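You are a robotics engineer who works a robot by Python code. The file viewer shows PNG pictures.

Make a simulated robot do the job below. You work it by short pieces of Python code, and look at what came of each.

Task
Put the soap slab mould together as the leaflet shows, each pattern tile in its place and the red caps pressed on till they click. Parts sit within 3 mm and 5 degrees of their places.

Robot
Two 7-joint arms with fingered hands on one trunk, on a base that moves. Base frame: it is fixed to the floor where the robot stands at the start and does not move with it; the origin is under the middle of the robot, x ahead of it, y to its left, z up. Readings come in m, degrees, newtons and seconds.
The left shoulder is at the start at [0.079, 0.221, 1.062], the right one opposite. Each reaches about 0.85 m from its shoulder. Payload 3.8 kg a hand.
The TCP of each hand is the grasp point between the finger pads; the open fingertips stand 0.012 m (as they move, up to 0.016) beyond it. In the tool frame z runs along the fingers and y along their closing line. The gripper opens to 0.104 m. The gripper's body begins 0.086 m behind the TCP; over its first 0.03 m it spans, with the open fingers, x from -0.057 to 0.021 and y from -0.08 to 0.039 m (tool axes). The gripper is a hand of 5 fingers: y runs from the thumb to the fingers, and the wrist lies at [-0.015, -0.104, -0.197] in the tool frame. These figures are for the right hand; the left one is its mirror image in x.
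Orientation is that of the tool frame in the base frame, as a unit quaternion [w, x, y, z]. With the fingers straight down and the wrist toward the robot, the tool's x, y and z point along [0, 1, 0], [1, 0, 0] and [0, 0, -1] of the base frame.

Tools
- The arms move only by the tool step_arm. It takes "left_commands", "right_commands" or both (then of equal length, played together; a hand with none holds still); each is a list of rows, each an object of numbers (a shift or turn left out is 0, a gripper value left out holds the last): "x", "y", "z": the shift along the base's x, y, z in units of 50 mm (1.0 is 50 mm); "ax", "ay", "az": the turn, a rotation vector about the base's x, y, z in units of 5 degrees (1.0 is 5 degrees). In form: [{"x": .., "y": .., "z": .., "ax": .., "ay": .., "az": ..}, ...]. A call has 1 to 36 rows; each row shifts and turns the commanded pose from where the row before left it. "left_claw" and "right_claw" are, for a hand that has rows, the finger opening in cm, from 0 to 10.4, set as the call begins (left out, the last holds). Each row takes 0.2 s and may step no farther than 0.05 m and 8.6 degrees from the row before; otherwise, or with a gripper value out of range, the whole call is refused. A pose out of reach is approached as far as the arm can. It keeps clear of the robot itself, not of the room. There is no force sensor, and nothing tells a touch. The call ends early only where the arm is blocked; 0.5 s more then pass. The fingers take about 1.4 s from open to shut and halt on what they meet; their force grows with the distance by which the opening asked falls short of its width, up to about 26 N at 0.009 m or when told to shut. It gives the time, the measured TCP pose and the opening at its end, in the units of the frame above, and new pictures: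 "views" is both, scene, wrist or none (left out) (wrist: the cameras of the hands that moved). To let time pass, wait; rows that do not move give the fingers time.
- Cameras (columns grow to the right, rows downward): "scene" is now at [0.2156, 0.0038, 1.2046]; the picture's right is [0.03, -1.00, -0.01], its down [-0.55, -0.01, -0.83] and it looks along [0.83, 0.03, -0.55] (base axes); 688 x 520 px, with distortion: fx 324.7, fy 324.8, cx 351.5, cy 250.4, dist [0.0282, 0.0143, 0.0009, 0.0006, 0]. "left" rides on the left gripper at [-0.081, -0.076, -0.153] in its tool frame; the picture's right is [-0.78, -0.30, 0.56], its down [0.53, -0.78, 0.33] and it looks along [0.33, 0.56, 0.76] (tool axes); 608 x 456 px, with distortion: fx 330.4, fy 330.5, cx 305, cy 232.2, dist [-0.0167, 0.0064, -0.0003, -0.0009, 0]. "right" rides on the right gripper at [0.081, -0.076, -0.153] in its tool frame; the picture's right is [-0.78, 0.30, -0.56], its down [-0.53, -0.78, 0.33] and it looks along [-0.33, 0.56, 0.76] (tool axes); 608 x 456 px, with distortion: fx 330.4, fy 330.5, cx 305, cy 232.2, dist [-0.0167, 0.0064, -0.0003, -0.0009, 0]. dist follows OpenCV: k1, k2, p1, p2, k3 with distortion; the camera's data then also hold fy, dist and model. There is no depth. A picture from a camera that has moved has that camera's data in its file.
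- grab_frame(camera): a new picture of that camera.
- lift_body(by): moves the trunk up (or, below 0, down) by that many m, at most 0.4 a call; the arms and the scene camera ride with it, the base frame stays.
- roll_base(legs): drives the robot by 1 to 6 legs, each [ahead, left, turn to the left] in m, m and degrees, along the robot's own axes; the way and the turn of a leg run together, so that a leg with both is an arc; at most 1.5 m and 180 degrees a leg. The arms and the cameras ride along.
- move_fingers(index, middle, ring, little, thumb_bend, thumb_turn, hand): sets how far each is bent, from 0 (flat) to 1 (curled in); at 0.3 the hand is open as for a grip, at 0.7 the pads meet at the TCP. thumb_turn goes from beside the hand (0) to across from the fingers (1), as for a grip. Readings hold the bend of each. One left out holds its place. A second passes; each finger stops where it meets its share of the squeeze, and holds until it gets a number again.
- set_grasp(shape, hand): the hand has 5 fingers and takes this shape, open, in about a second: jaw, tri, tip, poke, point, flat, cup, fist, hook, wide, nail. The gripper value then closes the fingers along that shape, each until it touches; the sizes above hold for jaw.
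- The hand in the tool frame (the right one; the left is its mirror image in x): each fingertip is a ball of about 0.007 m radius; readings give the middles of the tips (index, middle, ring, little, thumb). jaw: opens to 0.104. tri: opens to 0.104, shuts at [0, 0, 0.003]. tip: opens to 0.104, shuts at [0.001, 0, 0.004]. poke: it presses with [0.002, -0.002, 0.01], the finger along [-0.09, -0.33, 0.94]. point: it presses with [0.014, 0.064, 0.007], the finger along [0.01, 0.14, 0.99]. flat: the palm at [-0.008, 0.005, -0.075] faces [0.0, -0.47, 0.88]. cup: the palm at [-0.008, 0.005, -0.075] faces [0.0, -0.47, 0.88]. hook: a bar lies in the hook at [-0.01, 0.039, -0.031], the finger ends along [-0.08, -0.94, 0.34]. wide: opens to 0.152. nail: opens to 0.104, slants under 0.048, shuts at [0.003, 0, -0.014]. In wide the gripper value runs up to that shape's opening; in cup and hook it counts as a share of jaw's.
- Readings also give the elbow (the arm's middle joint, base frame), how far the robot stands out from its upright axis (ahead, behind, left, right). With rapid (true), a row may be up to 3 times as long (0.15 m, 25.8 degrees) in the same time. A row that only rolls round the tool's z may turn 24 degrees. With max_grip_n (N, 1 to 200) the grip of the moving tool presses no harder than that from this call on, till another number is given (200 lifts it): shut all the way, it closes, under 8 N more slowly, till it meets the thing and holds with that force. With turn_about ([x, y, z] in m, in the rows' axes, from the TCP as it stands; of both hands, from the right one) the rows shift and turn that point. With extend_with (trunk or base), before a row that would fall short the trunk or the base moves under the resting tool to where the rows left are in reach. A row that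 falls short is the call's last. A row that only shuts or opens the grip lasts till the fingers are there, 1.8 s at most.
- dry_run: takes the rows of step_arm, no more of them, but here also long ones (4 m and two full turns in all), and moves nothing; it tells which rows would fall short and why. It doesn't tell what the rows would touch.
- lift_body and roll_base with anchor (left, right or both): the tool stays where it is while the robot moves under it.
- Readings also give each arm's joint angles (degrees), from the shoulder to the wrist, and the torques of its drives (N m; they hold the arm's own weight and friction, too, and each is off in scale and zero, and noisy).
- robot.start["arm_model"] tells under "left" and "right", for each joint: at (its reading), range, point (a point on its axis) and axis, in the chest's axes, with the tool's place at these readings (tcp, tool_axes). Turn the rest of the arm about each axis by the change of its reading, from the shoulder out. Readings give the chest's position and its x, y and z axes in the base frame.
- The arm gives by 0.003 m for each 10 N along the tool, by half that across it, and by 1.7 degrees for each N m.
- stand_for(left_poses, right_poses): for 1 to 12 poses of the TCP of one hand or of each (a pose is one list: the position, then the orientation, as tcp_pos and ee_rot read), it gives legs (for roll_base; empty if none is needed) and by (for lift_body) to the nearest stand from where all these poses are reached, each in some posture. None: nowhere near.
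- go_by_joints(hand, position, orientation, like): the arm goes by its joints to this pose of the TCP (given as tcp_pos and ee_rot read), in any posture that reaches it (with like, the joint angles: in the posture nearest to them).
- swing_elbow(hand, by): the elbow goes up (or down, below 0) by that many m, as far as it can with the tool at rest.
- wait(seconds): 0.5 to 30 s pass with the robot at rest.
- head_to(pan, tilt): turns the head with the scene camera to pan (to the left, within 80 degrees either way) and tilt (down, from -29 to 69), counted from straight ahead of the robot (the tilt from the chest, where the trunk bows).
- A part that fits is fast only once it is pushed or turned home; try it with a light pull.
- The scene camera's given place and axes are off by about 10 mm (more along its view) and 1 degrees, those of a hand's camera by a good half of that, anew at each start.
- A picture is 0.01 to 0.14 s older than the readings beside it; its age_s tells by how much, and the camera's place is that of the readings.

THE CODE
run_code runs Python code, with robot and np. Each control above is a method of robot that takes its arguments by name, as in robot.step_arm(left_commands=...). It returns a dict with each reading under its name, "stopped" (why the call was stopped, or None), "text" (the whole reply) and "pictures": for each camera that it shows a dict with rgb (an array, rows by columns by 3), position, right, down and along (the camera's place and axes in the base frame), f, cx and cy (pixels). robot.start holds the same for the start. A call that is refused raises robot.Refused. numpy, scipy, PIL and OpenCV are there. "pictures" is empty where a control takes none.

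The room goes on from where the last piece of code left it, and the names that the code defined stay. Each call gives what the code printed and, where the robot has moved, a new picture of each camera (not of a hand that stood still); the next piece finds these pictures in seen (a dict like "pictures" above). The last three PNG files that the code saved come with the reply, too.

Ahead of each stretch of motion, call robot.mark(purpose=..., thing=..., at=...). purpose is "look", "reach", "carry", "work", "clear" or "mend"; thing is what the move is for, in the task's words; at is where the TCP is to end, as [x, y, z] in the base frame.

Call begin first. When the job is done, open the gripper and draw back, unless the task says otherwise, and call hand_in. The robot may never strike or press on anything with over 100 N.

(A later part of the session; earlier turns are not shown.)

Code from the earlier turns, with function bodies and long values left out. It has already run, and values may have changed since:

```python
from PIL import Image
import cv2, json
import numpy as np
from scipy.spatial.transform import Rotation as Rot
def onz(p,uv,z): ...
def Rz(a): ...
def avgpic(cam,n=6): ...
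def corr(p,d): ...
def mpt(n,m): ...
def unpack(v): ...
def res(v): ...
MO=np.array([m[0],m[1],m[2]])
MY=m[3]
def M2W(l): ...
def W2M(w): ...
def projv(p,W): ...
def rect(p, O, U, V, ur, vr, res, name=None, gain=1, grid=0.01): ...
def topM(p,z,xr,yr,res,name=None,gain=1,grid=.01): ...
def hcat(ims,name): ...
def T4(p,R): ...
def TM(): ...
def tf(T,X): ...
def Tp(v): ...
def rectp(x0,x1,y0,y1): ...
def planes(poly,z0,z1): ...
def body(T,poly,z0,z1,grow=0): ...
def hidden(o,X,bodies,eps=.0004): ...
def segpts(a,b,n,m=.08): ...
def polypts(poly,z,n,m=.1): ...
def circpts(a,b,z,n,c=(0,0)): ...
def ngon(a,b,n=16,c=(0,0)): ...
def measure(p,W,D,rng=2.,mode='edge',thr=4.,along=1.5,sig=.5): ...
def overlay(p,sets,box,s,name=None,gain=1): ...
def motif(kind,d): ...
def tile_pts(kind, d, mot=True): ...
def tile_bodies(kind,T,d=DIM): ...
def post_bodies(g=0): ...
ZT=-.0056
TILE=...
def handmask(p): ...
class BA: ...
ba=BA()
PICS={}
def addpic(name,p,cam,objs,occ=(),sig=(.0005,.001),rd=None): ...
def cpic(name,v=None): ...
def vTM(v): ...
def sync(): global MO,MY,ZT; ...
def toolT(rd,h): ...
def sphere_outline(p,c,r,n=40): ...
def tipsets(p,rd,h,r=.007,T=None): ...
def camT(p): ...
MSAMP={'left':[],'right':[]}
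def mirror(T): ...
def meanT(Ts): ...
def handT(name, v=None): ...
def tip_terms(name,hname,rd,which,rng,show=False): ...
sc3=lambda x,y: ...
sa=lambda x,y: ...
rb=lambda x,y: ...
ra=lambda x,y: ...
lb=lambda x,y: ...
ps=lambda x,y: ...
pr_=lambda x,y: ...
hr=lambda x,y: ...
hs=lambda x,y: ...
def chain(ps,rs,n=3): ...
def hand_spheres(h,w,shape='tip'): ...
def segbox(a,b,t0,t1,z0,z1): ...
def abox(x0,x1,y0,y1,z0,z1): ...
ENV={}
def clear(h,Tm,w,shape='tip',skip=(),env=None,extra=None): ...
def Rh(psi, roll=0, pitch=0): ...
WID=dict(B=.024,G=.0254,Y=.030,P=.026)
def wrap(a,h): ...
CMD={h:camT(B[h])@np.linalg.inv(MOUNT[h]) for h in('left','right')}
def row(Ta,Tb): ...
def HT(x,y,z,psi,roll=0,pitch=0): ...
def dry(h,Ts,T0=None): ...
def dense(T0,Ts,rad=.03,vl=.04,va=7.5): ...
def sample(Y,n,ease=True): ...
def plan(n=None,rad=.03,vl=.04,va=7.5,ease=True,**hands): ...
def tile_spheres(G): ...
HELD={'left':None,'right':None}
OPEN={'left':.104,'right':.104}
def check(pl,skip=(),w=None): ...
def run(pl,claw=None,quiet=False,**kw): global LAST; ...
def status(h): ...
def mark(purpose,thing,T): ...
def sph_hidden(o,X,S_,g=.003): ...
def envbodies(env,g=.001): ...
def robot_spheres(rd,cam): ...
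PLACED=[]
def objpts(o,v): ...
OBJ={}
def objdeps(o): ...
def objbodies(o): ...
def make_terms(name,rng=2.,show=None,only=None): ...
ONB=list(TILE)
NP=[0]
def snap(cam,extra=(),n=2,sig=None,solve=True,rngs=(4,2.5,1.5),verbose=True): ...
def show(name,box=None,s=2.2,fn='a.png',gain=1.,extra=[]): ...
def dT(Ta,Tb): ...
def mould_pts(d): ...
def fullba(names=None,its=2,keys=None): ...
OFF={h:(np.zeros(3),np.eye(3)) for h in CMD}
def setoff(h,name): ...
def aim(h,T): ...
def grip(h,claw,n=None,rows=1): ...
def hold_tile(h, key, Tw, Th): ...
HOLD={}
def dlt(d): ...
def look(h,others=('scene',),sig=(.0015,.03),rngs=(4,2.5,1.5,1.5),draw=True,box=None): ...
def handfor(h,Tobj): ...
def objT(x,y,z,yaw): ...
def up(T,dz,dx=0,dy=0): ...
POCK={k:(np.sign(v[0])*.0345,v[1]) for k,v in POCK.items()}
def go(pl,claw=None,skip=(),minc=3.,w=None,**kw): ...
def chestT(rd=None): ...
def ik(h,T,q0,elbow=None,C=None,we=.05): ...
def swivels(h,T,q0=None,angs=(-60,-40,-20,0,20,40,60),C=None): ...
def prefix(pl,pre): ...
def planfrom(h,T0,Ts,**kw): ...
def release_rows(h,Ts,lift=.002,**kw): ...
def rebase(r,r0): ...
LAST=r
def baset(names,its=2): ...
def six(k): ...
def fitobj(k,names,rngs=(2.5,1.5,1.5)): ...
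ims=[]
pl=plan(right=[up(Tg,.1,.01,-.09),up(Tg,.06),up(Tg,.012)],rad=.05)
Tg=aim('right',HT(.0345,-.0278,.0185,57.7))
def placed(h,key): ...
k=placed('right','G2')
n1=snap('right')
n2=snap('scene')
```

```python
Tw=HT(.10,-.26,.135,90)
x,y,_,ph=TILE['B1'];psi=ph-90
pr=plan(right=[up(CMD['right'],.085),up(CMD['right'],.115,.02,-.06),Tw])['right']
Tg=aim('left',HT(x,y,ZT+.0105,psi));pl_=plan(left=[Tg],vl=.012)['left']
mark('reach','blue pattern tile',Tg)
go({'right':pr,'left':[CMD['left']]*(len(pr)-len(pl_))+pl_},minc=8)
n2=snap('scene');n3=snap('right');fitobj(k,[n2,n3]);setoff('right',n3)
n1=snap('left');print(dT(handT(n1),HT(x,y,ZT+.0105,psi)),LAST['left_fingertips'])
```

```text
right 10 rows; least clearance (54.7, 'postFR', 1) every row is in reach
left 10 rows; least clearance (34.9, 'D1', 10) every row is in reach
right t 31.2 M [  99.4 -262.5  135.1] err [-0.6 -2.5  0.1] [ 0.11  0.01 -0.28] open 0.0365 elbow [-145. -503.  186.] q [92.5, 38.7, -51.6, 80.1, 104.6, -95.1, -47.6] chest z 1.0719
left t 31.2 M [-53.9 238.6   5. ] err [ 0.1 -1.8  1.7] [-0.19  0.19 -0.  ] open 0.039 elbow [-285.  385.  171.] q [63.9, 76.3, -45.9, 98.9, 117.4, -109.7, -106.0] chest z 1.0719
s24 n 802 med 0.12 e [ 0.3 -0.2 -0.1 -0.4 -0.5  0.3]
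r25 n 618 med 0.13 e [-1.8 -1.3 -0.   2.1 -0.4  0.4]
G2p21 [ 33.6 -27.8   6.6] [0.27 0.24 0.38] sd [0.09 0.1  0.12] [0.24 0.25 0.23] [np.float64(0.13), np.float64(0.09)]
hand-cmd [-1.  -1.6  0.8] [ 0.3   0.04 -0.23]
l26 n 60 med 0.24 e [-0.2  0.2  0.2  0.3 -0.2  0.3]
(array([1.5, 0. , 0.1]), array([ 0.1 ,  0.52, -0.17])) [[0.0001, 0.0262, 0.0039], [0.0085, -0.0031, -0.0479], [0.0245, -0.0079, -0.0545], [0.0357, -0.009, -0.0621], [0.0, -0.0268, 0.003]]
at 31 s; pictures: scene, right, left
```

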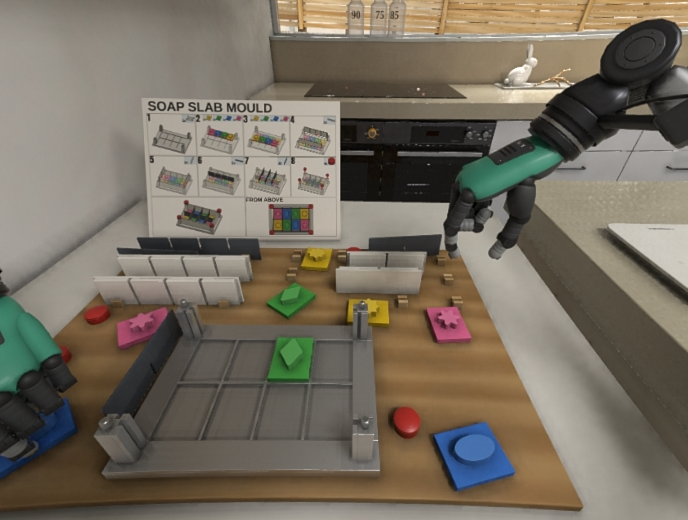

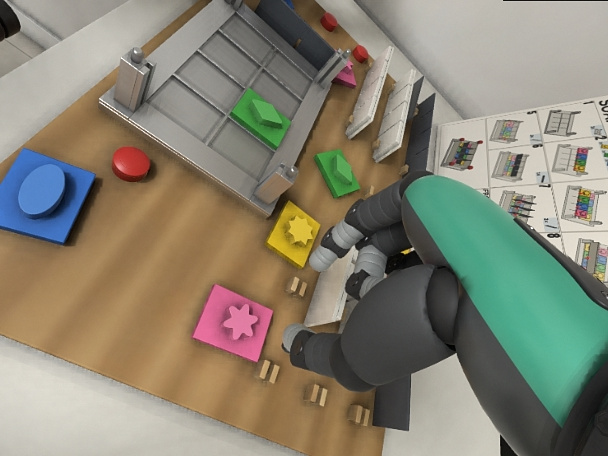

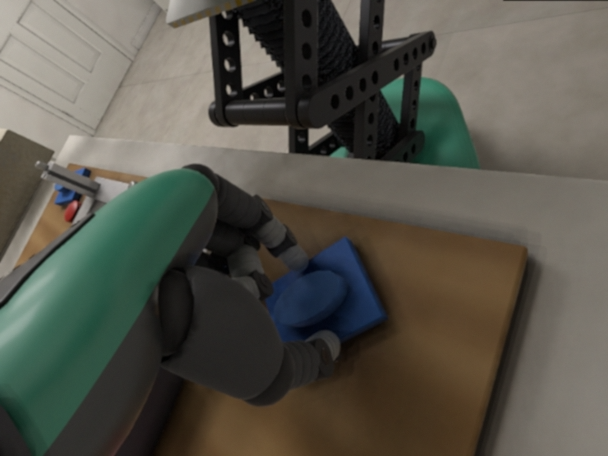

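```python
def pick_tile(h,key,name,force=8,others=()):
    Th=handT(name);grip(h,0,force);hold_tile(h,key,TM()@Tp(TILE[key]),Th);ONB.remove(key)
    n=look(h,others,sig=(.001,.001,.0005,.005,.005,.02));HELD[h]=tile_spheres(HOLD[h]['G']);return n
n1=pick_tile('left','B1',n1)
POCK={k:(np.sign(v[0])*.0343,v[1]) for k,v in POCK.items()}
OFF['left']=(OFF['left'][0]*.5,OFF['left'][1])
Tg=aim('left',handfor('left',objT(*POCK['fB'],.014,0)))
pl=plan(left=[up(CMD['left'],.1),up(Tg,.085,-.01,.03),up(Tg,.03),Tg],vl=.035,rad=.04)
mark('carry','blue pattern tile',up(Tg,-.008));go(pl,minc=8);n1=look('left',('scene','right'))
```

```text
left t 32.5 M [-55.5 238.7   3.5] err [-1.4 -1.6  0.2] [-0.19  0.19 -0.  ] open 0.0334 elbow [-287.  384.  174.] q [63.8, 76.4, -45.8, 99.0, 117.6, -109.6, -106.0] chest z 1.0719
tips [-0.0005  0.0238  0.0041] [ 0.0077 -0.0029 -0.0541] [ 0.0241 -0.0074 -0.0609] [-0.0001 -0.0231  0.0031] [0.56, 0.97, 0.99, 1.0, 0.58, 1.0]
l27 n 1 med 0.11 e [-0.  -0.5  0.3  1.1  0.2  0.6]
  l27 held pts 60 0.33
slip mm [0.  0.5 0. ] deg [0.3 0.  0.5] sd [0.11 0.16 0.32] [0.22 0.25 0.21]
held at [-55.4 240.4  -5.8] ypr [-43.91   0.04   0.43]
hand-cmd [-0.3 -0.3  1.4] [-0.23  0.23 -0.25]
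left 13 rows; least clearance (35.8, 'pinNL', 7) every row is in reach
left t 35.8 M [36.4 26.  23.9] err [ 0.9 -2.3  0.1] [-0.01  0.   -0.13] open 0.0 elbow [-198.  344.  182.] q [91.1, 59.3, -73.1, 104.5, 112.2, -71.1, -48.2] chest z 1.0718
l28 n 298 med 0.25 e [ 0.7 -0.9  1.  -0.8  0.8  0.2]
s29 n 704 med 0.12 e [ 0.1 -0.1 -0.1 -0.2 -0.3 -0. ]
r30 n 512 med 0.11 e [-0.3 -0.6  0.6 -0.7  1.1  1.7]
  l28 held pts 39 0.17
  s29 held pts 30 0.32
  r30 held pts 42 0.87
slip mm [ 1.1 -1.5 -2.4] deg [-3.2  3.3 -0.7] sd [0.09 0.07 0.2 ] [0.45 0.42 0.18]
held at [35.5 24.4 11.9] ypr [-0.82  3.12 -3.06]
hand-cmd [-0.1 -1.8  1. ] [-0.02  0.06 -0.24]
at 36 s; pictures: scene, left
```

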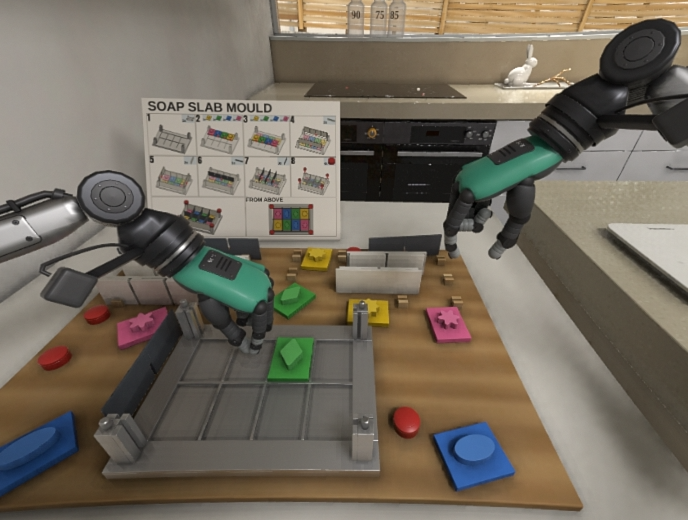

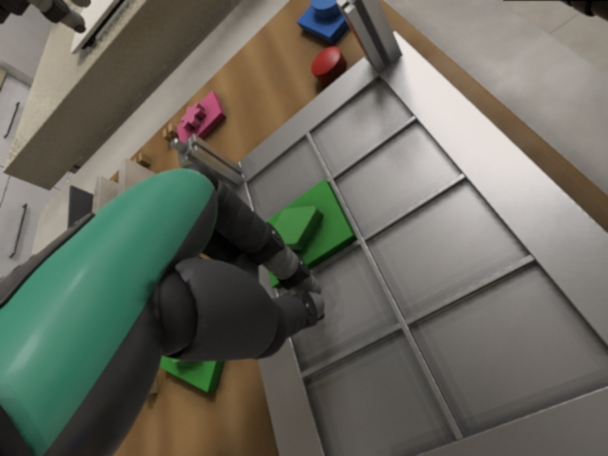

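```python
HELD['left']=None
ba.par('B1b',ba.v['B1'].copy(),[.02,.02,20])
p=cpic('s29'); c1=W2M(onz(p,(73,412),MO[2]+ZT));c2=W2M(onz(p,(77,446),MO[2]+ZT));print(c1,c2)
topM(p,ZT,(-.13,.02),(.16,.30),.0002,'a.png',1.3)
```

```text
[-0.0319  0.2113 -0.0057] [-0.0681  0.1807 -0.0057]
at 36 s; pictures: a.png
```

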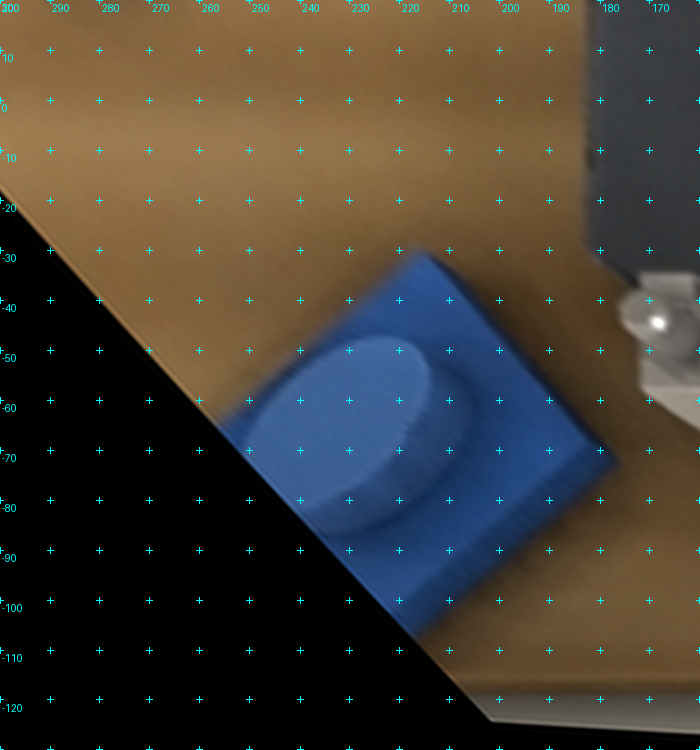

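```python
ba.v['B1b'][:]=[-.0703,.2239,-49.5];ba.pr['B1b']=(ba.v['B1b'].copy(),np.array([.005,.005,5]));PICS['s29']['objs']=[o for o in PICS['s29']['objs'] if o[0]!='h']+['B1b'];ONB.append('B1b');TILE['B1b']=[0,0,0,0]
for rng in(3,1.5): ba.solve(make_terms('s29',rng,only=['B1b']),['B1b'])
sync();print(TILE['B1b'])
x,y,_,ph=TILE['B1b'];psi=ph-90;OFF['left']=(Rz(MY)@np.array([0,-.001,.001]),np.eye(3))
Tg=aim('left',HT(x,y,.025,psi))
pl=plan(left=[up(CMD['left'],.075,-.005,.01),up(Tg,.075),Tg],rad=.04)
mark('mend','blue pattern tile',HT(x,y,.006,psi));go(pl,{'left':3.8},minc=8);n1=snap('left');n2=snap('scene');setoff('left',n1);print(LAST['left_fingertips']);show(n1,(200,200,560,456),4,'c.png',2,tipsets(cpic(n1),LAST,'left',T=handT(n1)))
```

```text
[np.float64(-0.07011702080989708), np.float64(0.22331115222001033), np.float64(-0.005723402370589937), np.float64(-49.141209459310694)]
left 12 rows; least clearance (32.3, 'D1', 12) every row is in reach
left t 38.7 M [-69.9 222.5  22.2] err [ 0.2 -1.8 -1.8] [ 0.08  0.22 -0.32] open 0.0387 elbow [-293.  390.  197.] q [82.8, 79.6, -65.9, 104.1, 122.4, -107.9, -107.2] chest z 1.0738
l31 n 72 med 0.22 e [ 0.2  0.1 -0.2  1.3 -0.2 -0.4]
s32 n 844 med 0.12 e [ 0.1 -0.3  0.  -0.8 -0.4  0.2]
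hand-cmd [ 0.6 -2.7 -0.6] [-0.01  0.24 -0.29]
[[0.0008, 0.0261, 0.0033], [0.0076, -0.0037, -0.0474], [0.0253, -0.0065, -0.0552], [0.036, -0.0075, -0.0617], [-0.0004, -0.0276, 0.0033]]
at 39 s; pictures: scene, left, c.png
```

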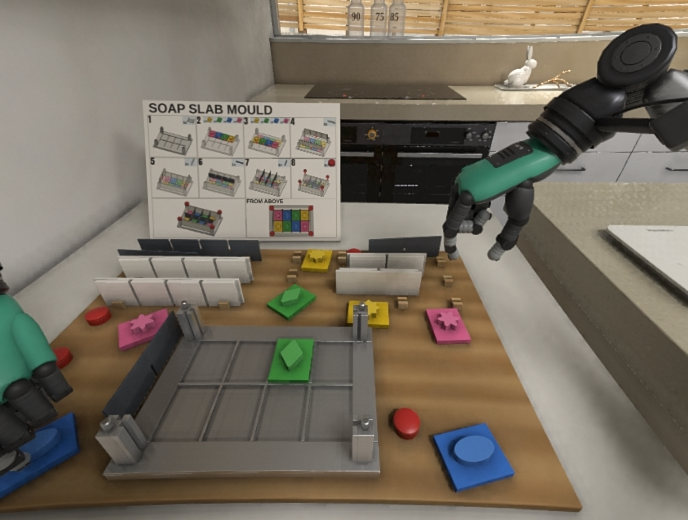

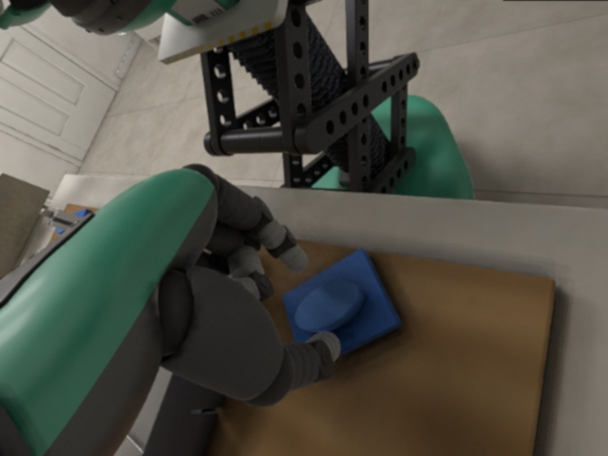

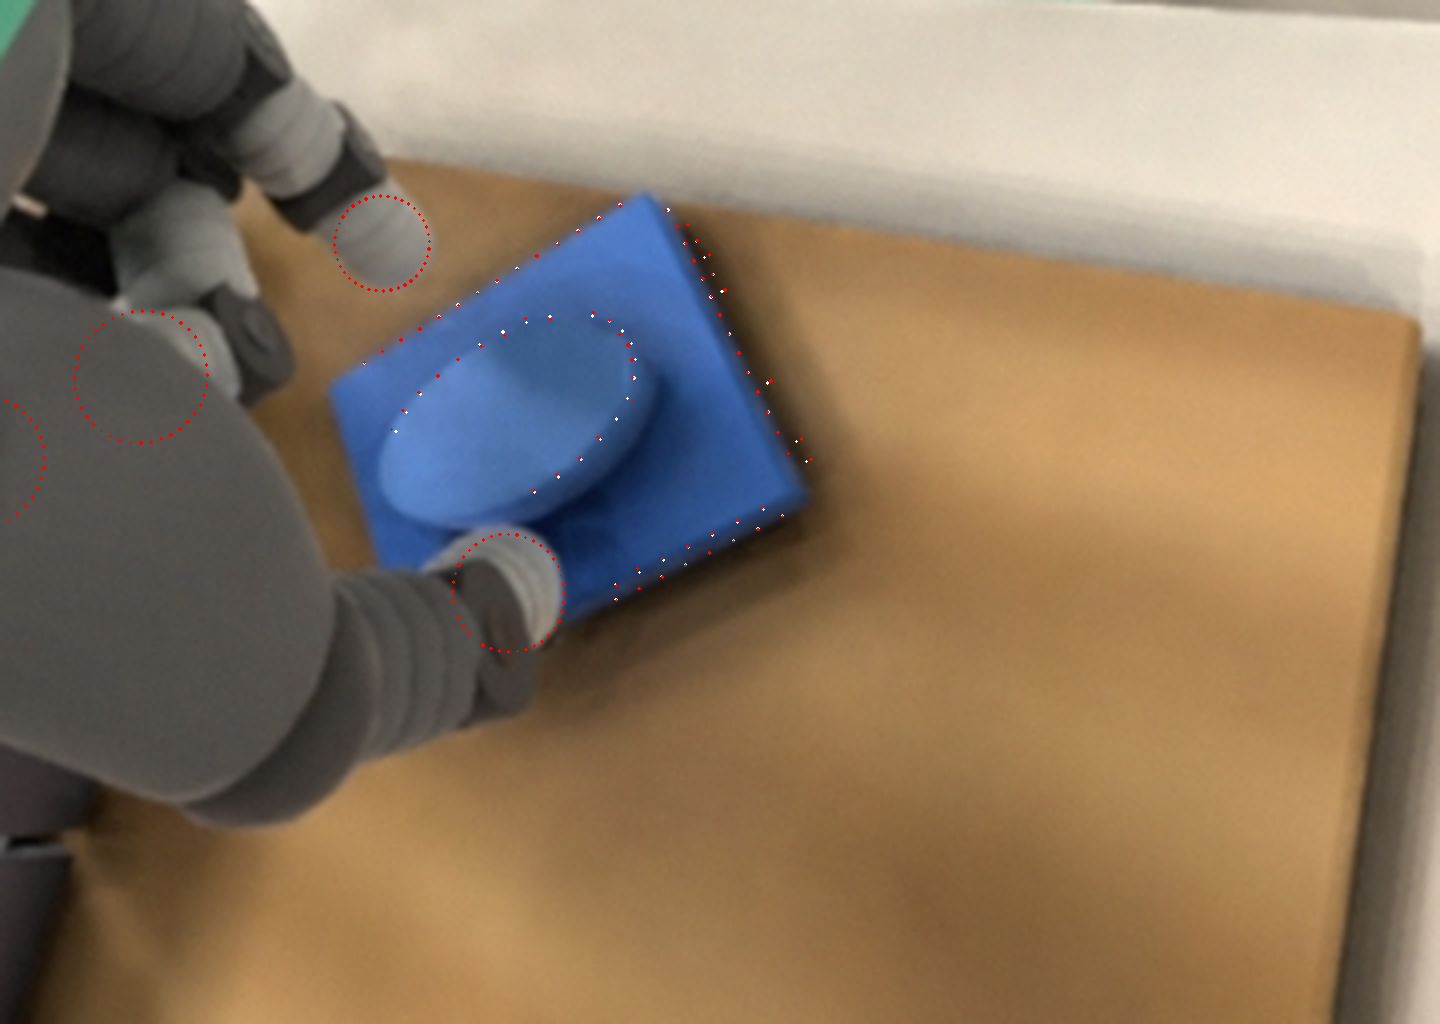

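```python
ba.par('brd',[-.1135,.3155,-.3235,.3225,-.0157,0],[.003]*5+[1])
OBJ['brd']=dict(T=lambda v:vTM(v)@Tp([0,0,0,v['brd'][5]]),pts=lambda v:polypts(rectp(*v['brd'][:4]),v['brd'][4],50,.01),bodies=lambda T:[],deps=['brd','mould'])
ONB.append('brd');nb=['As','Ar','Al','r1','s14','r16','r25','l17','l31','Pr']
for n in nb+['s32']: PICS[n]['objs'].append('brd')
for rng in(3,2,1.5): ba.solve(sum([make_terms(n,rng,only=['brd']) for n in nb],[]),['brd'])
print(ba.v['brd'],[np.median(np.abs(t[0](ba.v))*.4).round(2) for n in nb for t in make_terms(n,1.5,only=['brd'])])
for rng in(2,1.5): ba.solve(make_terms('l31',rng)+make_terms('s32',rng),['el31','es32','B1b'])
sync();print(TILE['B1b'],ba.v['el31']);setoff('left','l31')
x,y,_,ph=TILE['B1b'];psi=ph-90;Td=HT(x,y,ZT+.0118,psi)
go(plan(left=[aim('left',Td)],vl=.01));n1=snap('left');print(dT(handT(n1),Td));show(n1,(200,200,560,456),4,'c.png',2)
```

```text
[-0.1124  0.315  -0.3216  0.3275 -0.0158  0.0274] [np.float64(0.15), np.float64(0.45), np.float64(0.51), np.float64(1.17), np.float64(0.12), np.float64(0.57), np.float64(0.7), np.float64(0.91), np.float64(0.31), np.float64(0.24)]
[np.float64(-0.07017543340086885), np.float64(0.22335100426221072), np.float64(-0.005723402370589937), np.float64(-49.11288218436338)] [ 0.0002 -0.0001 -0.0002  0.0008  0.     -0.0019]
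hand-cmd [ 0.6 -2.7 -0.5] [ 0.03  0.27 -0.21]
left 4 rows; least clearance (23.0, 'D1', 4) every row is in reach
left t 40.0 M [-70.6 223.9   5.8] err [ 0.1 -2.2 -0.8] [ 0.17 -0.02  0.11] open 0.0387 elbow [-296.  392.  197.] q [81.0, 80.3, -66.6, 104.4, 121.1, -105.4, -108.8] chest z 1.0738
l33 n 74 med 0.19 e [ 0.2  0.6  0.3 -0.1  0.2 -0.3]
(array([ 0.5, -0. ,  1.3]), array([ 0.07, -0.17,  0.28]))
at 40 s; pictures: scene, left, c.png
```

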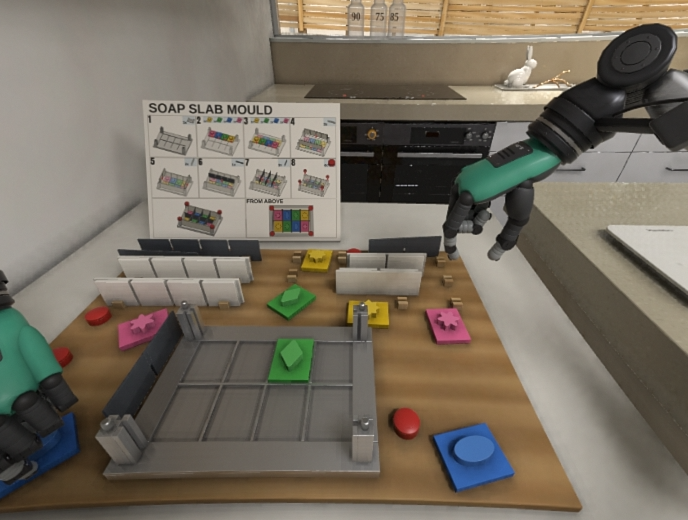

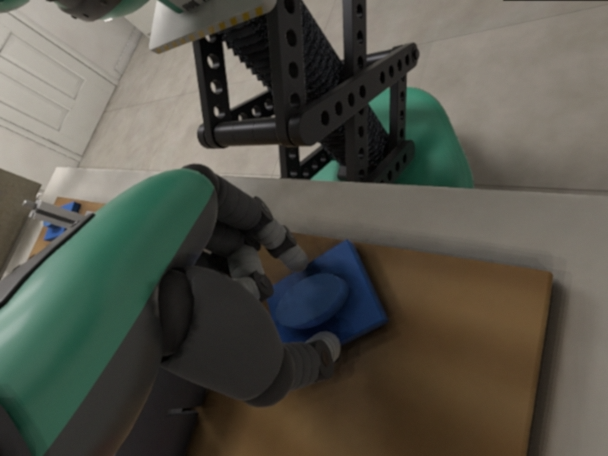

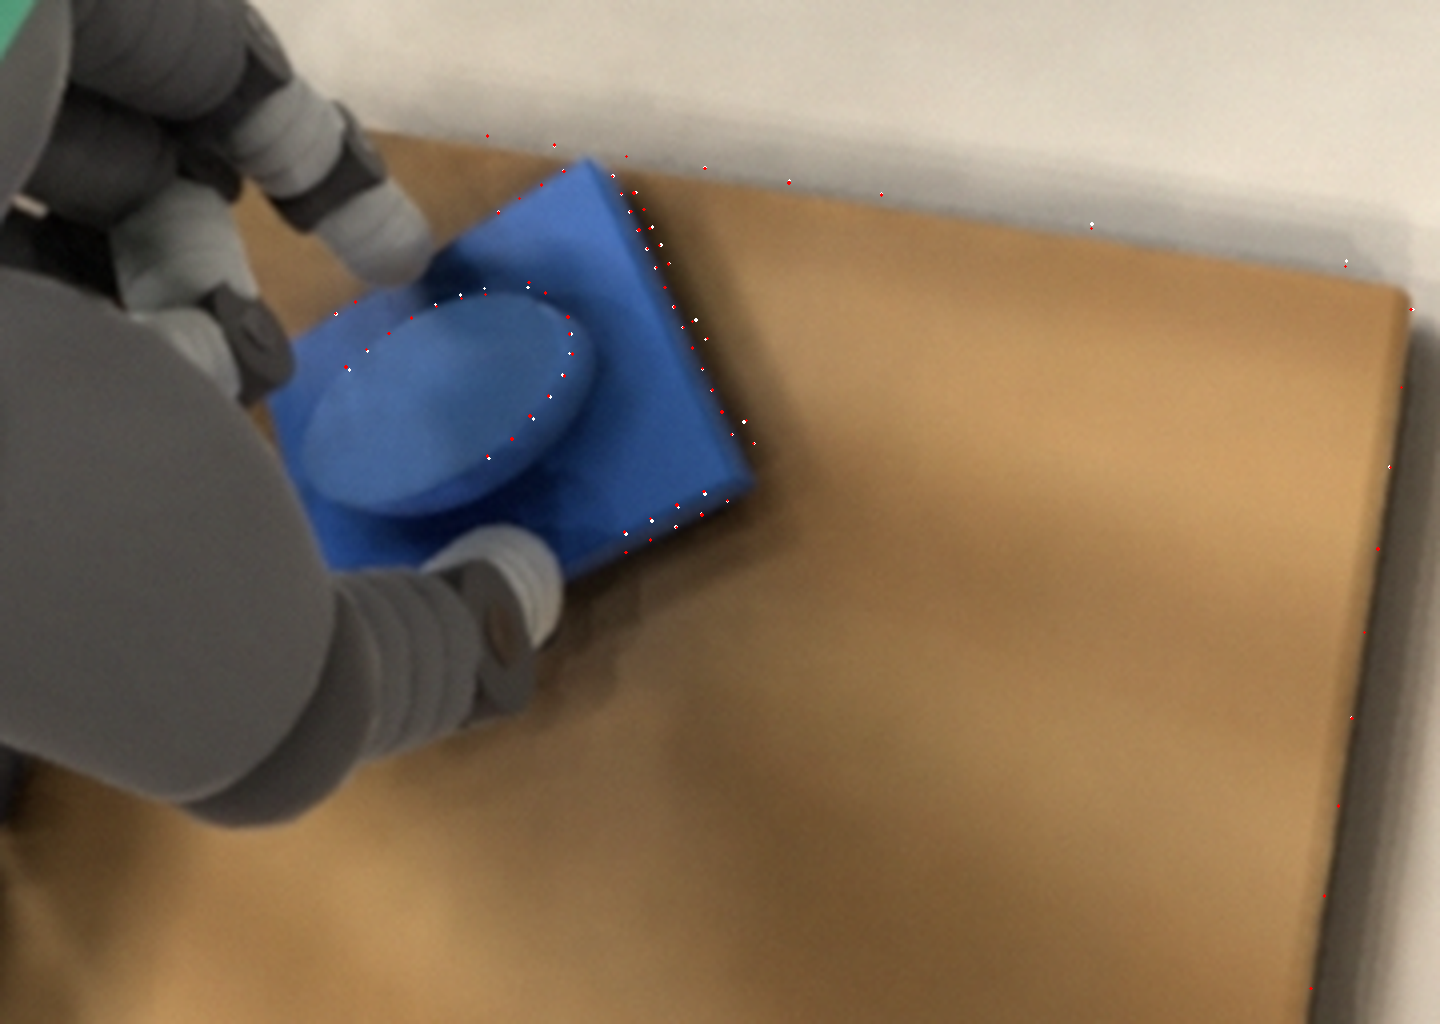

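```python
ONB.remove('brd')
for e in PICS.values():
    if 'brd' in e['objs']: e['objs'].remove('brd')
for rng in(2,1.5): ba.solve(make_terms('l33',rng),['el33'])
print(dT(handT('l33'),Td))
def grip(h,claw,n=None,dz=0,expect=None):
    kw={} if n is None else dict(max_grip_n=n)
    r=run({h:[up(CMD[h],dz)]},{h:claw},**kw)
    for i in range(2):
        if expect is not None and r[h+'_opening']>expect: r=run({h:[CMD[h].copy()]*2})
    t=np.array(r[h+'_fingertips']); print('tips',t[0],t[1],t[2],t[4],r[h+'_bend']); OPEN[h]=max(r[h+'_opening'],0)
    if expect is not None and not(expect-.008<r[h+'_opening']<=expect): raise RuntimeError('opening %.4f'%r[h+'_opening'])
    return r
def pick_tile(h,key,name,force=10,others=(),dz=0,w=None):
    Th=up(handT(name),dz);grip(h,0,force,dz,expect=(w or WID[key[0]])+.0015);hold_tile(h,key,TM()@Tp(TILE[key]),Th);ONB.remove(key)
    n=look(h,others,sig=(.001,.001,.001,.01,.01,.02));HELD[h]=tile_spheres(HOLD[h]['G']);return n
n1=pick_tile('left','B1b','l33',dz=-.0007)
```

```text
(array([0.6, 0.2, 1.7]), array([ 0.03, -0.21,  0.24]))
left t 41.3 M [-70.6 224.    5.9] err [ 0.2 -2.1  0. ] [ 0.17 -0.02  0.11] open 0.0197 elbow [-296.  392.  197.] q [81.0, 80.3, -66.6, 104.4, 121.1, -105.4, -108.8] chest z 1.0738
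tips [-0.0013  0.0138  0.0045] [ 0.0078 -0.0036 -0.0489] [ 0.0251 -0.0071 -0.0577] [-0.0002 -0.0204  0.0031] [0.64, 0.94, 0.97, 0.98, 0.6, 1.0]
Traceback (most recent call last):
  File "code46", line 18, in <module>
    n1=pick_tile('left','B1b','l33',dz=-.0007)
  File "code46", line 17, in pick_tile
    n=look(h,others,sig=(.001,.001,.001,.01,.01,.02));HELD[h]=tile_spheres(HOLD[h]['G']);return n
  File "code27", line 12, in look
    names=[snap(h,[k])]+[snap(c,[k]) for c in others]
           ~~~~^^^^^^^
  File "code24", line 56, in snap
    r=np.concatenate([f[0](ba.v) for f in t])*.4
      ~~~~~~~~~~~~~~^^^^^^^^^^^^^^^^^^^^^^^^^
ValueError: need at least one array to concatenate
at 41 s; pictures: scene, left
```

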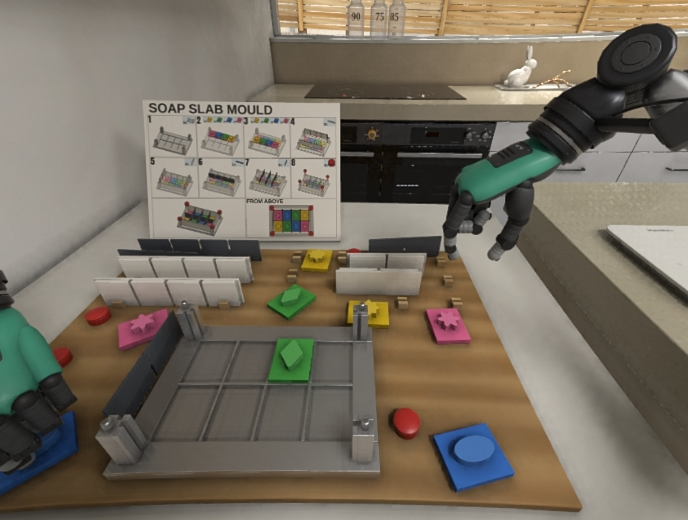

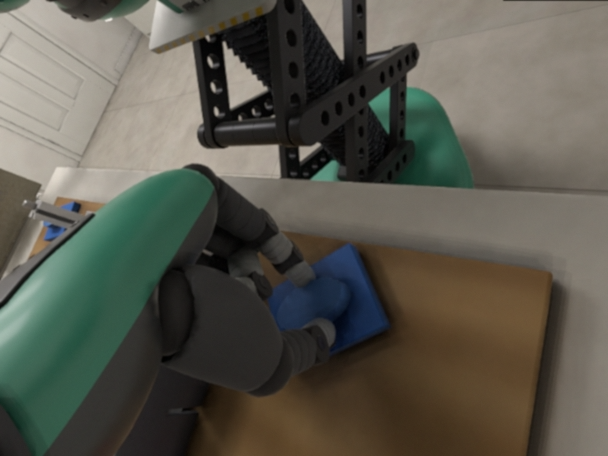

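```python
def snap(cam,extra=(),n=2,sig=None,solve=True,rngs=(4,2.5,1.5),verbose=True):
    NP[0]+=1;name=cam[0]+str(NP[0]);p=avgpic(cam,n)
    addpic(name,p,cam,BASEOBJ+ONB+PLACED+list(extra),envbodies(ENV),sig=sig or ((.0008,.002) if cam!='scene' else (.001,.003)),rd=LAST);PICS[name]['sph']=robot_spheres(LAST,cam)
    if cam in MSAMP: MSAMP[cam].append(np.linalg.inv(toolT(LAST,cam))@camT(p))
    if solve:
        for rng in rngs: t=make_terms(name,rng,only=[o for o in PICS[name]['objs'] if o not in extra]); ba.solve(t,['e'+name])
        r=np.concatenate([f[0](ba.v) for f in t]+[[0]])*.4
        if verbose: print(name,'n',len(r),'med',np.median(np.abs(r)).round(2),'e',(ba.v['e'+name]*1000).round(1))
    return name
BASEOBJ=['rib','rim']
n1=look('left',(),sig=(.002,.002,.001,.02,.02,.03));HELD['left']=tile_spheres(HOLD['left']['G'])
print(tf(np.linalg.inv(HOLD['left']['G']),np.array(LAST['left_fingertips'])[[0,4]]))
print({h:np.mean([T[:3,3] for T in MSAMP[h]],0) for h in MSAMP},{h:np.std([T[:3,3] for T in MSAMP[h]],0) for h in MSAMP})
```

```text
l35 n 2 med 0.05 e [ 0.4 -0.3  0.4  0.9  1.2 -0.1]
  l35 held pts 38 0.33
slip mm [-0.7  0.7  0.1] deg [-0.2  1.3 -0.8] sd [0.18 0.21 0.5 ] [0.66 0.6  0.32]
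held at [-71.3 224.3  -5.3] ypr [-49.93   1.45  -0.21]
hand-cmd [ 0.  -2.6  1.5] [0.14 0.14 0.01]
[[-0.0003 -0.0139  0.0081]
 [ 0.0001  0.0203  0.0097]]
{'left': array([-0.0811, -0.0764, -0.1528]), 'right': array([ 0.0814, -0.0756, -0.1524])} {'left': array([0.0008, 0.0011, 0.001 ]), 'right': array([0.0007, 0.0007, 0.0008])}
at 41 s; pictures: held.png
```

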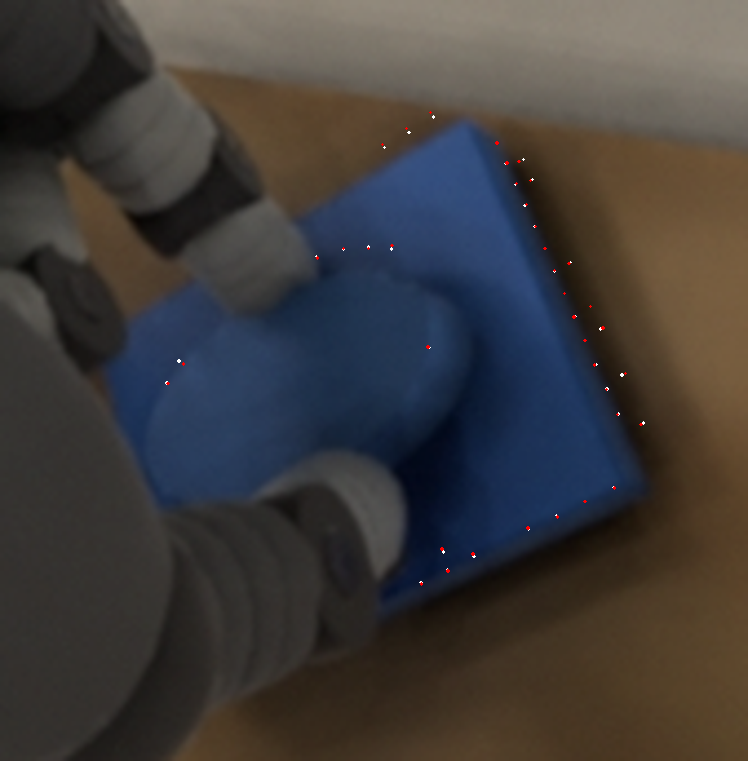

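```python
MOUNT={'right':meanT(MSAMP['right']+[mirror(T) for T in MSAMP['left']])};MOUNT['left']=mirror(MOUNT['right']);print(MOUNT['right'][:3,3])
CAL=['As','Al','Ar','Pr','Pl','r1','r6','s24','l15','r25','l28']
PICS['l28']['objs']=[o for o in PICS['l28']['objs'] if o[0]!='h']
baset(CAL)
def recentre(h):
    t=np.array(LAST[h+'_fingertips']); HOLD[h]['G'][1,3]=(t[0,1]+t[4,1])/2
def pick_tile(h,key,name,force=10,others=(),dz=0,w=None):
    Th=up(handT(name),dz);grip(h,0,force,dz,expect=(w or WID[key[0]])+.0015);hold_tile(h,key,TM()@Tp(TILE[key]),Th);ONB.remove(key);recentre(h)
    n=look(h,others,sig=(.001,.001,.001,.01,.01,.03),rngs=(5,3,2,1.5));HELD[h]=tile_spheres(HOLD[h]['G']);return n
for rng in(2,1.5): ba.solve(make_terms('l33',rng,only=['B1b']),['el33'])
hold_tile('left','B1b',TM()@Tp(TILE['B1b']),handT('l33'));recentre('left')
n1=look('left',(),sig=(.001,.001,.001,.01,.01,.03),rngs=(5,3,2,1.5));HELD['left']=tile_spheres(HOLD['left']['G'])
print(tf(np.linalg.inv(HOLD['left']['G']),np.array(LAST['left_fingertips'])[[0,4]]))
```

```text
[ 0.0813 -0.0759 -0.1526]
mould [ 0.7622  0.1262  0.848  -9.3248]
md [ 0.055   0.0955  0.1365  0.0676  0.1085  0.0675  0.0872  0.1084  0.1283  0.0531 -0.0001]
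dim [0.0647 0.0508 0.0077 0.0108 0.0218 0.012  0.0238 0.0151 0.0179 0.0131 0.0165 0.009 ]
zt [-0.0058]
scene [-0.0046 -0.0075 -0.0067 -0.0108  0.0114 -0.0129]
left [-0.0031 -0.0004  0.0073 -0.0007  0.0077 -0.0075]
right [-0.0041 -0.0011 -0.0033 -0.0039  0.0024 -0.0038]
As 919 0.11 [-0.1  0.   0.  -0.   0.1 -0.1]
Al 537 0.13 [-0.6 -0.9 -0.1  0.7  0.2  0.1]
Ar 573 0.09 [ 0.2 -0.2 -0.1 -1.1  0.1 -0.5]
Pr 511 0.1 [ 0.2 -0.1  0.2  1.4  0.2 -0.3]
Pl 610 0.14 [-0.4  1.1 -0.3 -0.1 -0.9 -0.3]
r1 440 0.12 [ 0.  -0.5  0.5  0.9 -1.1  0.4]
r6 269 0.14 [ 0.1 -0.1 -0.2 -0.3 -2.5 -0.3]
s24 802 0.11 [ 0.3 -0.3 -0.1 -0.5 -0.4  0.3]
l15 545 0.14 [ 1.2 -0.5  1.1 -1.4  1.4 -1. ]
r25 615 0.12 [-1.2 -1.  -0.2  2.1 -0.4  0.2]
l28 309 0.19 [ 0.3 -0.5  0.9 -0.6  1.3 -0.1]
l36 n 2 med 0.0 e [-0. -0. -0.  0. -0.  0.]
  l36 held pts 55 0.26
slip mm [-1.3  1.2  3.8] deg [-1.2  0.3 -1. ] sd [0.12 0.14 0.39] [0.33 0.4  0.2 ]
held at [-67.8 227.6  -1.6] ypr [-50.45   0.25  -1.23]
hand-cmd [ 0.6 -2.4  1.2] [0.13 0.   0.11]
[[ 0.0006 -0.0184  0.0045]
 [ 0.0008  0.0158  0.0068]]
at 41 s; pictures: held.png
```

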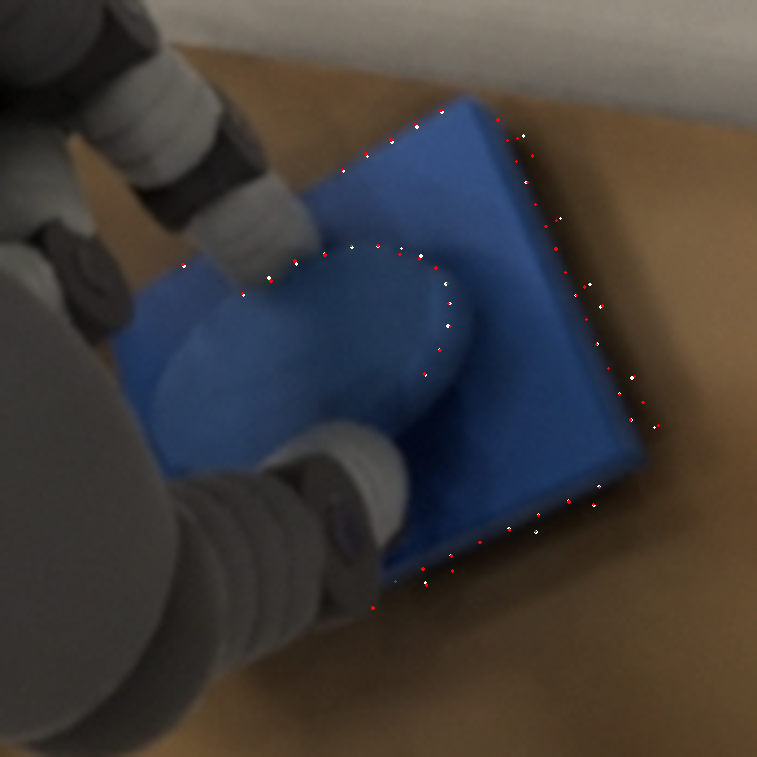

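```python
HUE=dict(B=216,G=122,Y=48,P=336,C=0)
def huemap(p,kind):
    hsv=cv2.cvtColor(cv2.GaussianBlur(p['rgb'],(0,0),.6).astype('f4')/255,cv2.COLOR_RGB2HSV); dh=np.abs((hsv[...,0]-HUE[kind]+180)%360-180)
    smin=dict(B=.33,G=.25,Y=.66,P=.25,C=.6)[kind]; wh=dict(B=30,G=35,Y=9,P=22,C=13)[kind]
    return (np.clip((wh-dh)/(wh*.4)+.5,0,1)*np.clip((hsv[...,1]-smin)/.15+.5,0,1)).astype('f4')
def coarse_terms(name,o,kind,rng=9):
    e=PICS[name];p=cpic(name);T,q=objpts(o,ba.v);q=q[:112];W=tf(T,q[:,:3]);D=q[:,3:]@T[:3,:3].T
    own=objbodies(o)[:1];hb=hidden(p['position'],W[56:],own);ok=np.r_[hb,~hb]
    bod=post_bodies()+list(e['occ'])+[body(TM(),rectp(-.095,.095,-.136,.136),-.014,-.0002)]+[b for k in e['objs'] if k!=o for b in objbodies(k)]+objbodies(o)[1:]
    ok&=~hidden(p['position'],W,bod)&~sph_hidden(p['position'],W,e['sph'])
    uv=projv(p,W);d=projv(p,W+D*1e-4)-uv;d/=np.linalg.norm(d,axis=1)[:,None];n=np.c_[-d[:,1],d[:,0]];n*=np.sign(((uv-uv.mean(0))*n).sum(1))[:,None]
    s=np.arange(-rng,rng+.01,.25);g=(uv[:,None]+s[None,:,None]*n[:,None]).astype('f4');pr=cv2.remap(huemap(p,kind),g[...,0],g[...,1],cv2.INTER_LINEAR)
    sc_=np.cumsum(pr-.5,1);k=sc_.argmax(1);ok&=(k>4)&(k<len(s)-5)&(sc_.max(1)>1.5)&(sc_.max(1)-sc_[:,-1]>1.5)
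    m=uv+s[k][:,None]*n
    def fn(v): T,q=objpts(o,v);return ((projv(cpic(name,v),tf(T,q[:112][ok,:3]))-m[ok])*n[ok]).sum(1)/1.5
    return [(fn,list(dict.fromkeys(objdeps(o)+[e['cam'],'e'+name])),True)] if ok.any() else []
def look(h,others=('scene',),sig=(.0015,.03),rngs=(1.5,1.2),draw=True):
    H_=HOLD[h];k='h%d'%(NP[0]+1);ba.par(k,np.zeros(6),[sig[0]]*3+[sig[1]]*3 if len(sig)==2 else sig);G0=H_['G'].copy();hn=h[0]+str(NP[0]+1)
    OBJ[k]=dict(T=lambda v:handT(hn,v)@G0@dlt(v[k]),pts=H_['pts'],bodies=H_['bodies'],deps=[k,'e'+hn])
    names=[snap(h,[k])]+[snap(c,[k]) for c in others]
    if H_['kind'] in 'BGYP':
        for it in range(2):
            t=sum([coarse_terms(nm,k,H_['kind']) for nm in names],[]); ba.solve(t,[k])
        print('  coarse',[(len(f[0](ba.v)),(np.median(np.abs(f[0](ba.v)))*1.5).round(2)) for f in t])
    for rng in rngs:
        t=[]
        for nm in names: t+=[(f,list(dict.fromkeys(d)),rb_) for f,d,rb_ in make_terms(nm,1.5,only=[o for o in PICS[nm]['objs'] if o!=k])+make_terms(nm,rng,only=[k])]
        ba.solve(t,[k]+['e'+nm for nm in names])
    for nm in names:
        tt=make_terms(nm,1.5,only=[k]); r=tt[0][0](ba.v)*.4 if tt else np.zeros(0); print(' ',nm,'held pts',len(r),np.median(np.abs(r)).round(2) if len(r) else '')
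    H_['G']=G0@dlt(ba.v[k]); T=handT(hn)@H_['G']; Tm=np.linalg.inv(TM())@T; H_['Tm']=Tm;H_['names']=names
    print('slip mm',(ba.v[k][:3]*1000).round(1),'deg',np.degrees(ba.v[k][3:]).round(1),'sd',(ba.sd[k][:3]*1000).round(2),np.degrees(ba.sd[k][3:]).round(2))
    print('held at',(Tm[:3,3]*1000).round(1),'ypr',Rot.from_matrix(Tm[:3,:3]).as_euler('ZYX',degrees=True).round(2)); setoff(h,hn)
    if draw:
        ims=[]
        for nm in names:
            p=cpic(nm);uv=projv(p,tf(T,H_['pts'](ba.v)[:,:3]));lo=np.maximum(uv.min(0)-20,0);hi=np.minimum(uv.max(0)+20,p['rgb'].shape[1::-1])
            if (hi-lo).min()>20: ims.append(show(nm,(*lo,*hi),min(8,(1500/max(2,len(names)))/(hi-lo).max()),None,1.8 if nm[0]=='l' else 1.3))
        hcat(ims,'held.png')
    return hn
def pick_tile(h,key,name,force=10,others=(),dz=0,w=None):
    Th=up(handT(name),dz);grip(h,0,force,dz,expect=(w or WID[key[0]])+.0015);hold_tile(h,key,TM()@Tp(TILE[key]),Th);ONB.remove(key);recentre(h)
    n=look(h,others,sig=(.0015,.0015,.0007,.01,.01,.03));HELD[h]=tile_spheres(HOLD[h]['G']);return n
hold_tile('left','B1b',TM()@Tp(TILE['B1b']),handT('l33'));recentre('left')
n1=look('left',(),sig=(.0015,.0015,.0007,.01,.01,.03));HELD['left']=tile_spheres(HOLD['left']['G'])
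print(tf(np.linalg.inv(HOLD['left']['G']),np.array(LAST['left_fingertips'])[[0,4]]))
Image.fromarray(np.concatenate([np.concatenate([(huemap(cpic(n),k)*255).astype('u1')[:456,:608] for k in 'BGYP'],1) for n in('l15','r25','s24')],0)).resize((1600,900)).save('a.png')
```

```text
l37 n 2 med 0.0 e [-0.  -0.  -0.   0.  -0.1  0.1]
  coarse [(28, np.float64(0.24))]
  l37 held pts 58 0.22
slip mm [ 1.9 -1.3  0.5] deg [ 0.2  1.1 -1.1] sd [0.11 0.13 0.31] [0.32 0.33 0.23]
held at [-67.6 223.5  -4.8] ypr [-50.5    1.11   0.13]
hand-cmd [ 0.6 -2.5  1.3] [ 0.13 -0.    0.11]
[[-0.0027 -0.0159  0.0081]
 [-0.0027  0.0183  0.0096]]
at 41 s; pictures: held.png, a.png
```

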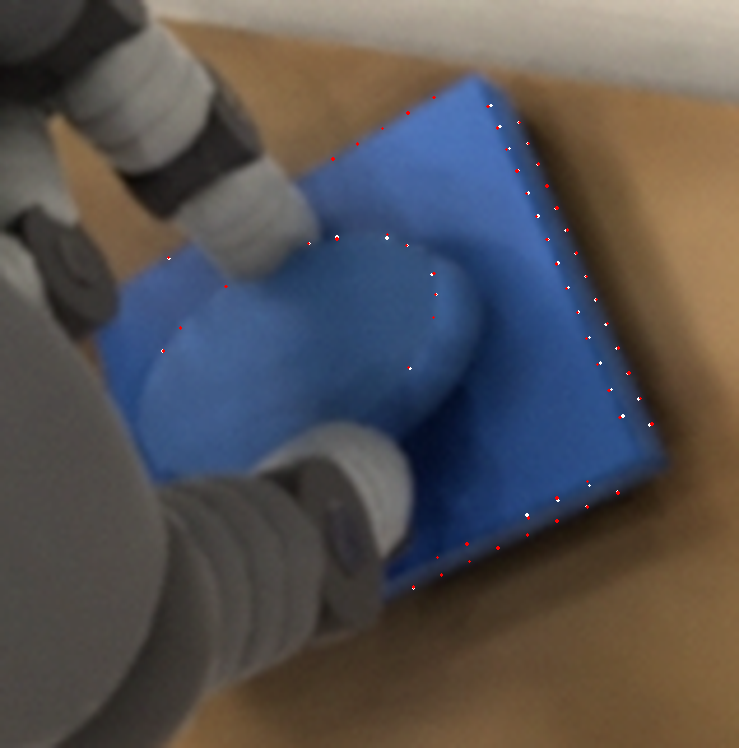

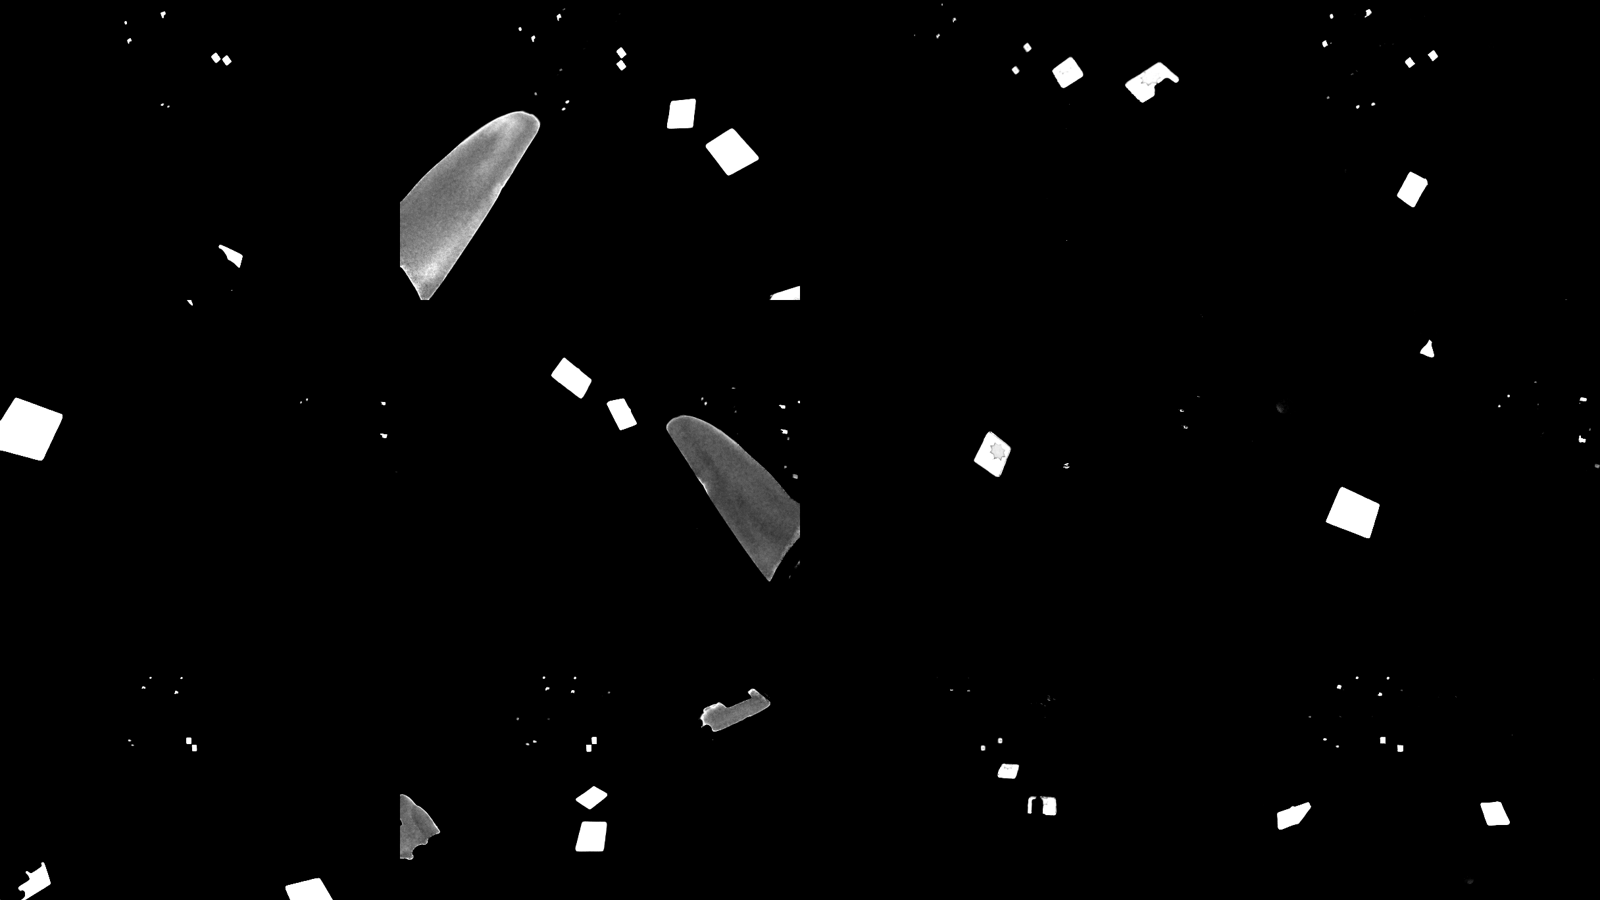

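```python
def carry(h,pocket,via,yaw=0,z=.0145,thing='pattern tile',others=('scene',),minc=8,lift=.018):
    OFF[h]=(OFF[h][0]*.5,np.eye(3))
    Tg=aim(h,handfor(h,objT(*POCK[pocket],z,yaw)));mark('carry',thing,up(Tg,-.008));w0=LAST[h+'_opening']
    go(plan(n=3,**{h:[up(CMD[h],lift)]}),minc=0)
    if LAST[h+'_opening']<w0-.006: raise RuntimeError('lost')
    go(plan(vl=.035,rad=.04,**{h:via(CMD[h],Tg)+[Tg]}),minc=minc)
    if LAST[h+'_opening']<w0-.006: raise RuntimeError('lost')
    return look(h,others)
n1=carry('left','fB',lambda c,g:[up(c,.085),up(g,.085,-.01,.03),up(g,.03)],thing='blue pattern tile',others=('scene','right'))
```

```text
left 3 rows; least clearance (24.1, 'D1', 1) every row is in reach
left t 42.3 M [-71.1 224.9  24.9] err [-0.1 -1.1  0.3] [ 0.17 -0.02  0.11] open 0.0171 elbow [-292.  390.  200.] q [82.3, 80.1, -65.1, 104.3, 122.3, -107.7, -107.3] chest z 1.0738
left 14 rows; least clearance (32.6, 'pinNL', 7) every row is in reach
left t 45.7 M [33.  26.4 27.7] err [ 0.9 -0.2  1.2] [ 0.22 -0.13 -0.14] open 0.0172 elbow [-204.  349.  193.] q [94.1, 61.3, -76.5, 107.5, 111.1, -67.9, -45.4] chest z 1.0716
l38 n 256 med 0.22 e [ 1.8 -1.   0.5  0.9  0.9  0.5]
s39 n 697 med 0.12 e [ 0.  -0.4  0.1 -0.9 -0.1  0.1]
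r40 n 512 med 0.12 e [ 0.3 -0.3  0.5 -1.   1.1  1.7]
  coarse [(29, np.float64(0.44)), (32, np.float64(0.65)), (42, np.float64(0.39))]
  l38 held pts 67 0.19
  s39 held pts 53 0.16
  r40 held pts 48 0.23
slip mm [ 1.6  0.  -1.1] deg [1.2 1.2 1.1] sd [0.06 0.06 0.13] [0.24 0.23 0.13]
held at [36.  28.8 12.9] ypr [1.1  1.17 1.43]
hand-cmd [ 0.4 -0.1  0.2] [ 0.26 -0.04 -0.05]
at 46 s; pictures: scene, left, held.png
```

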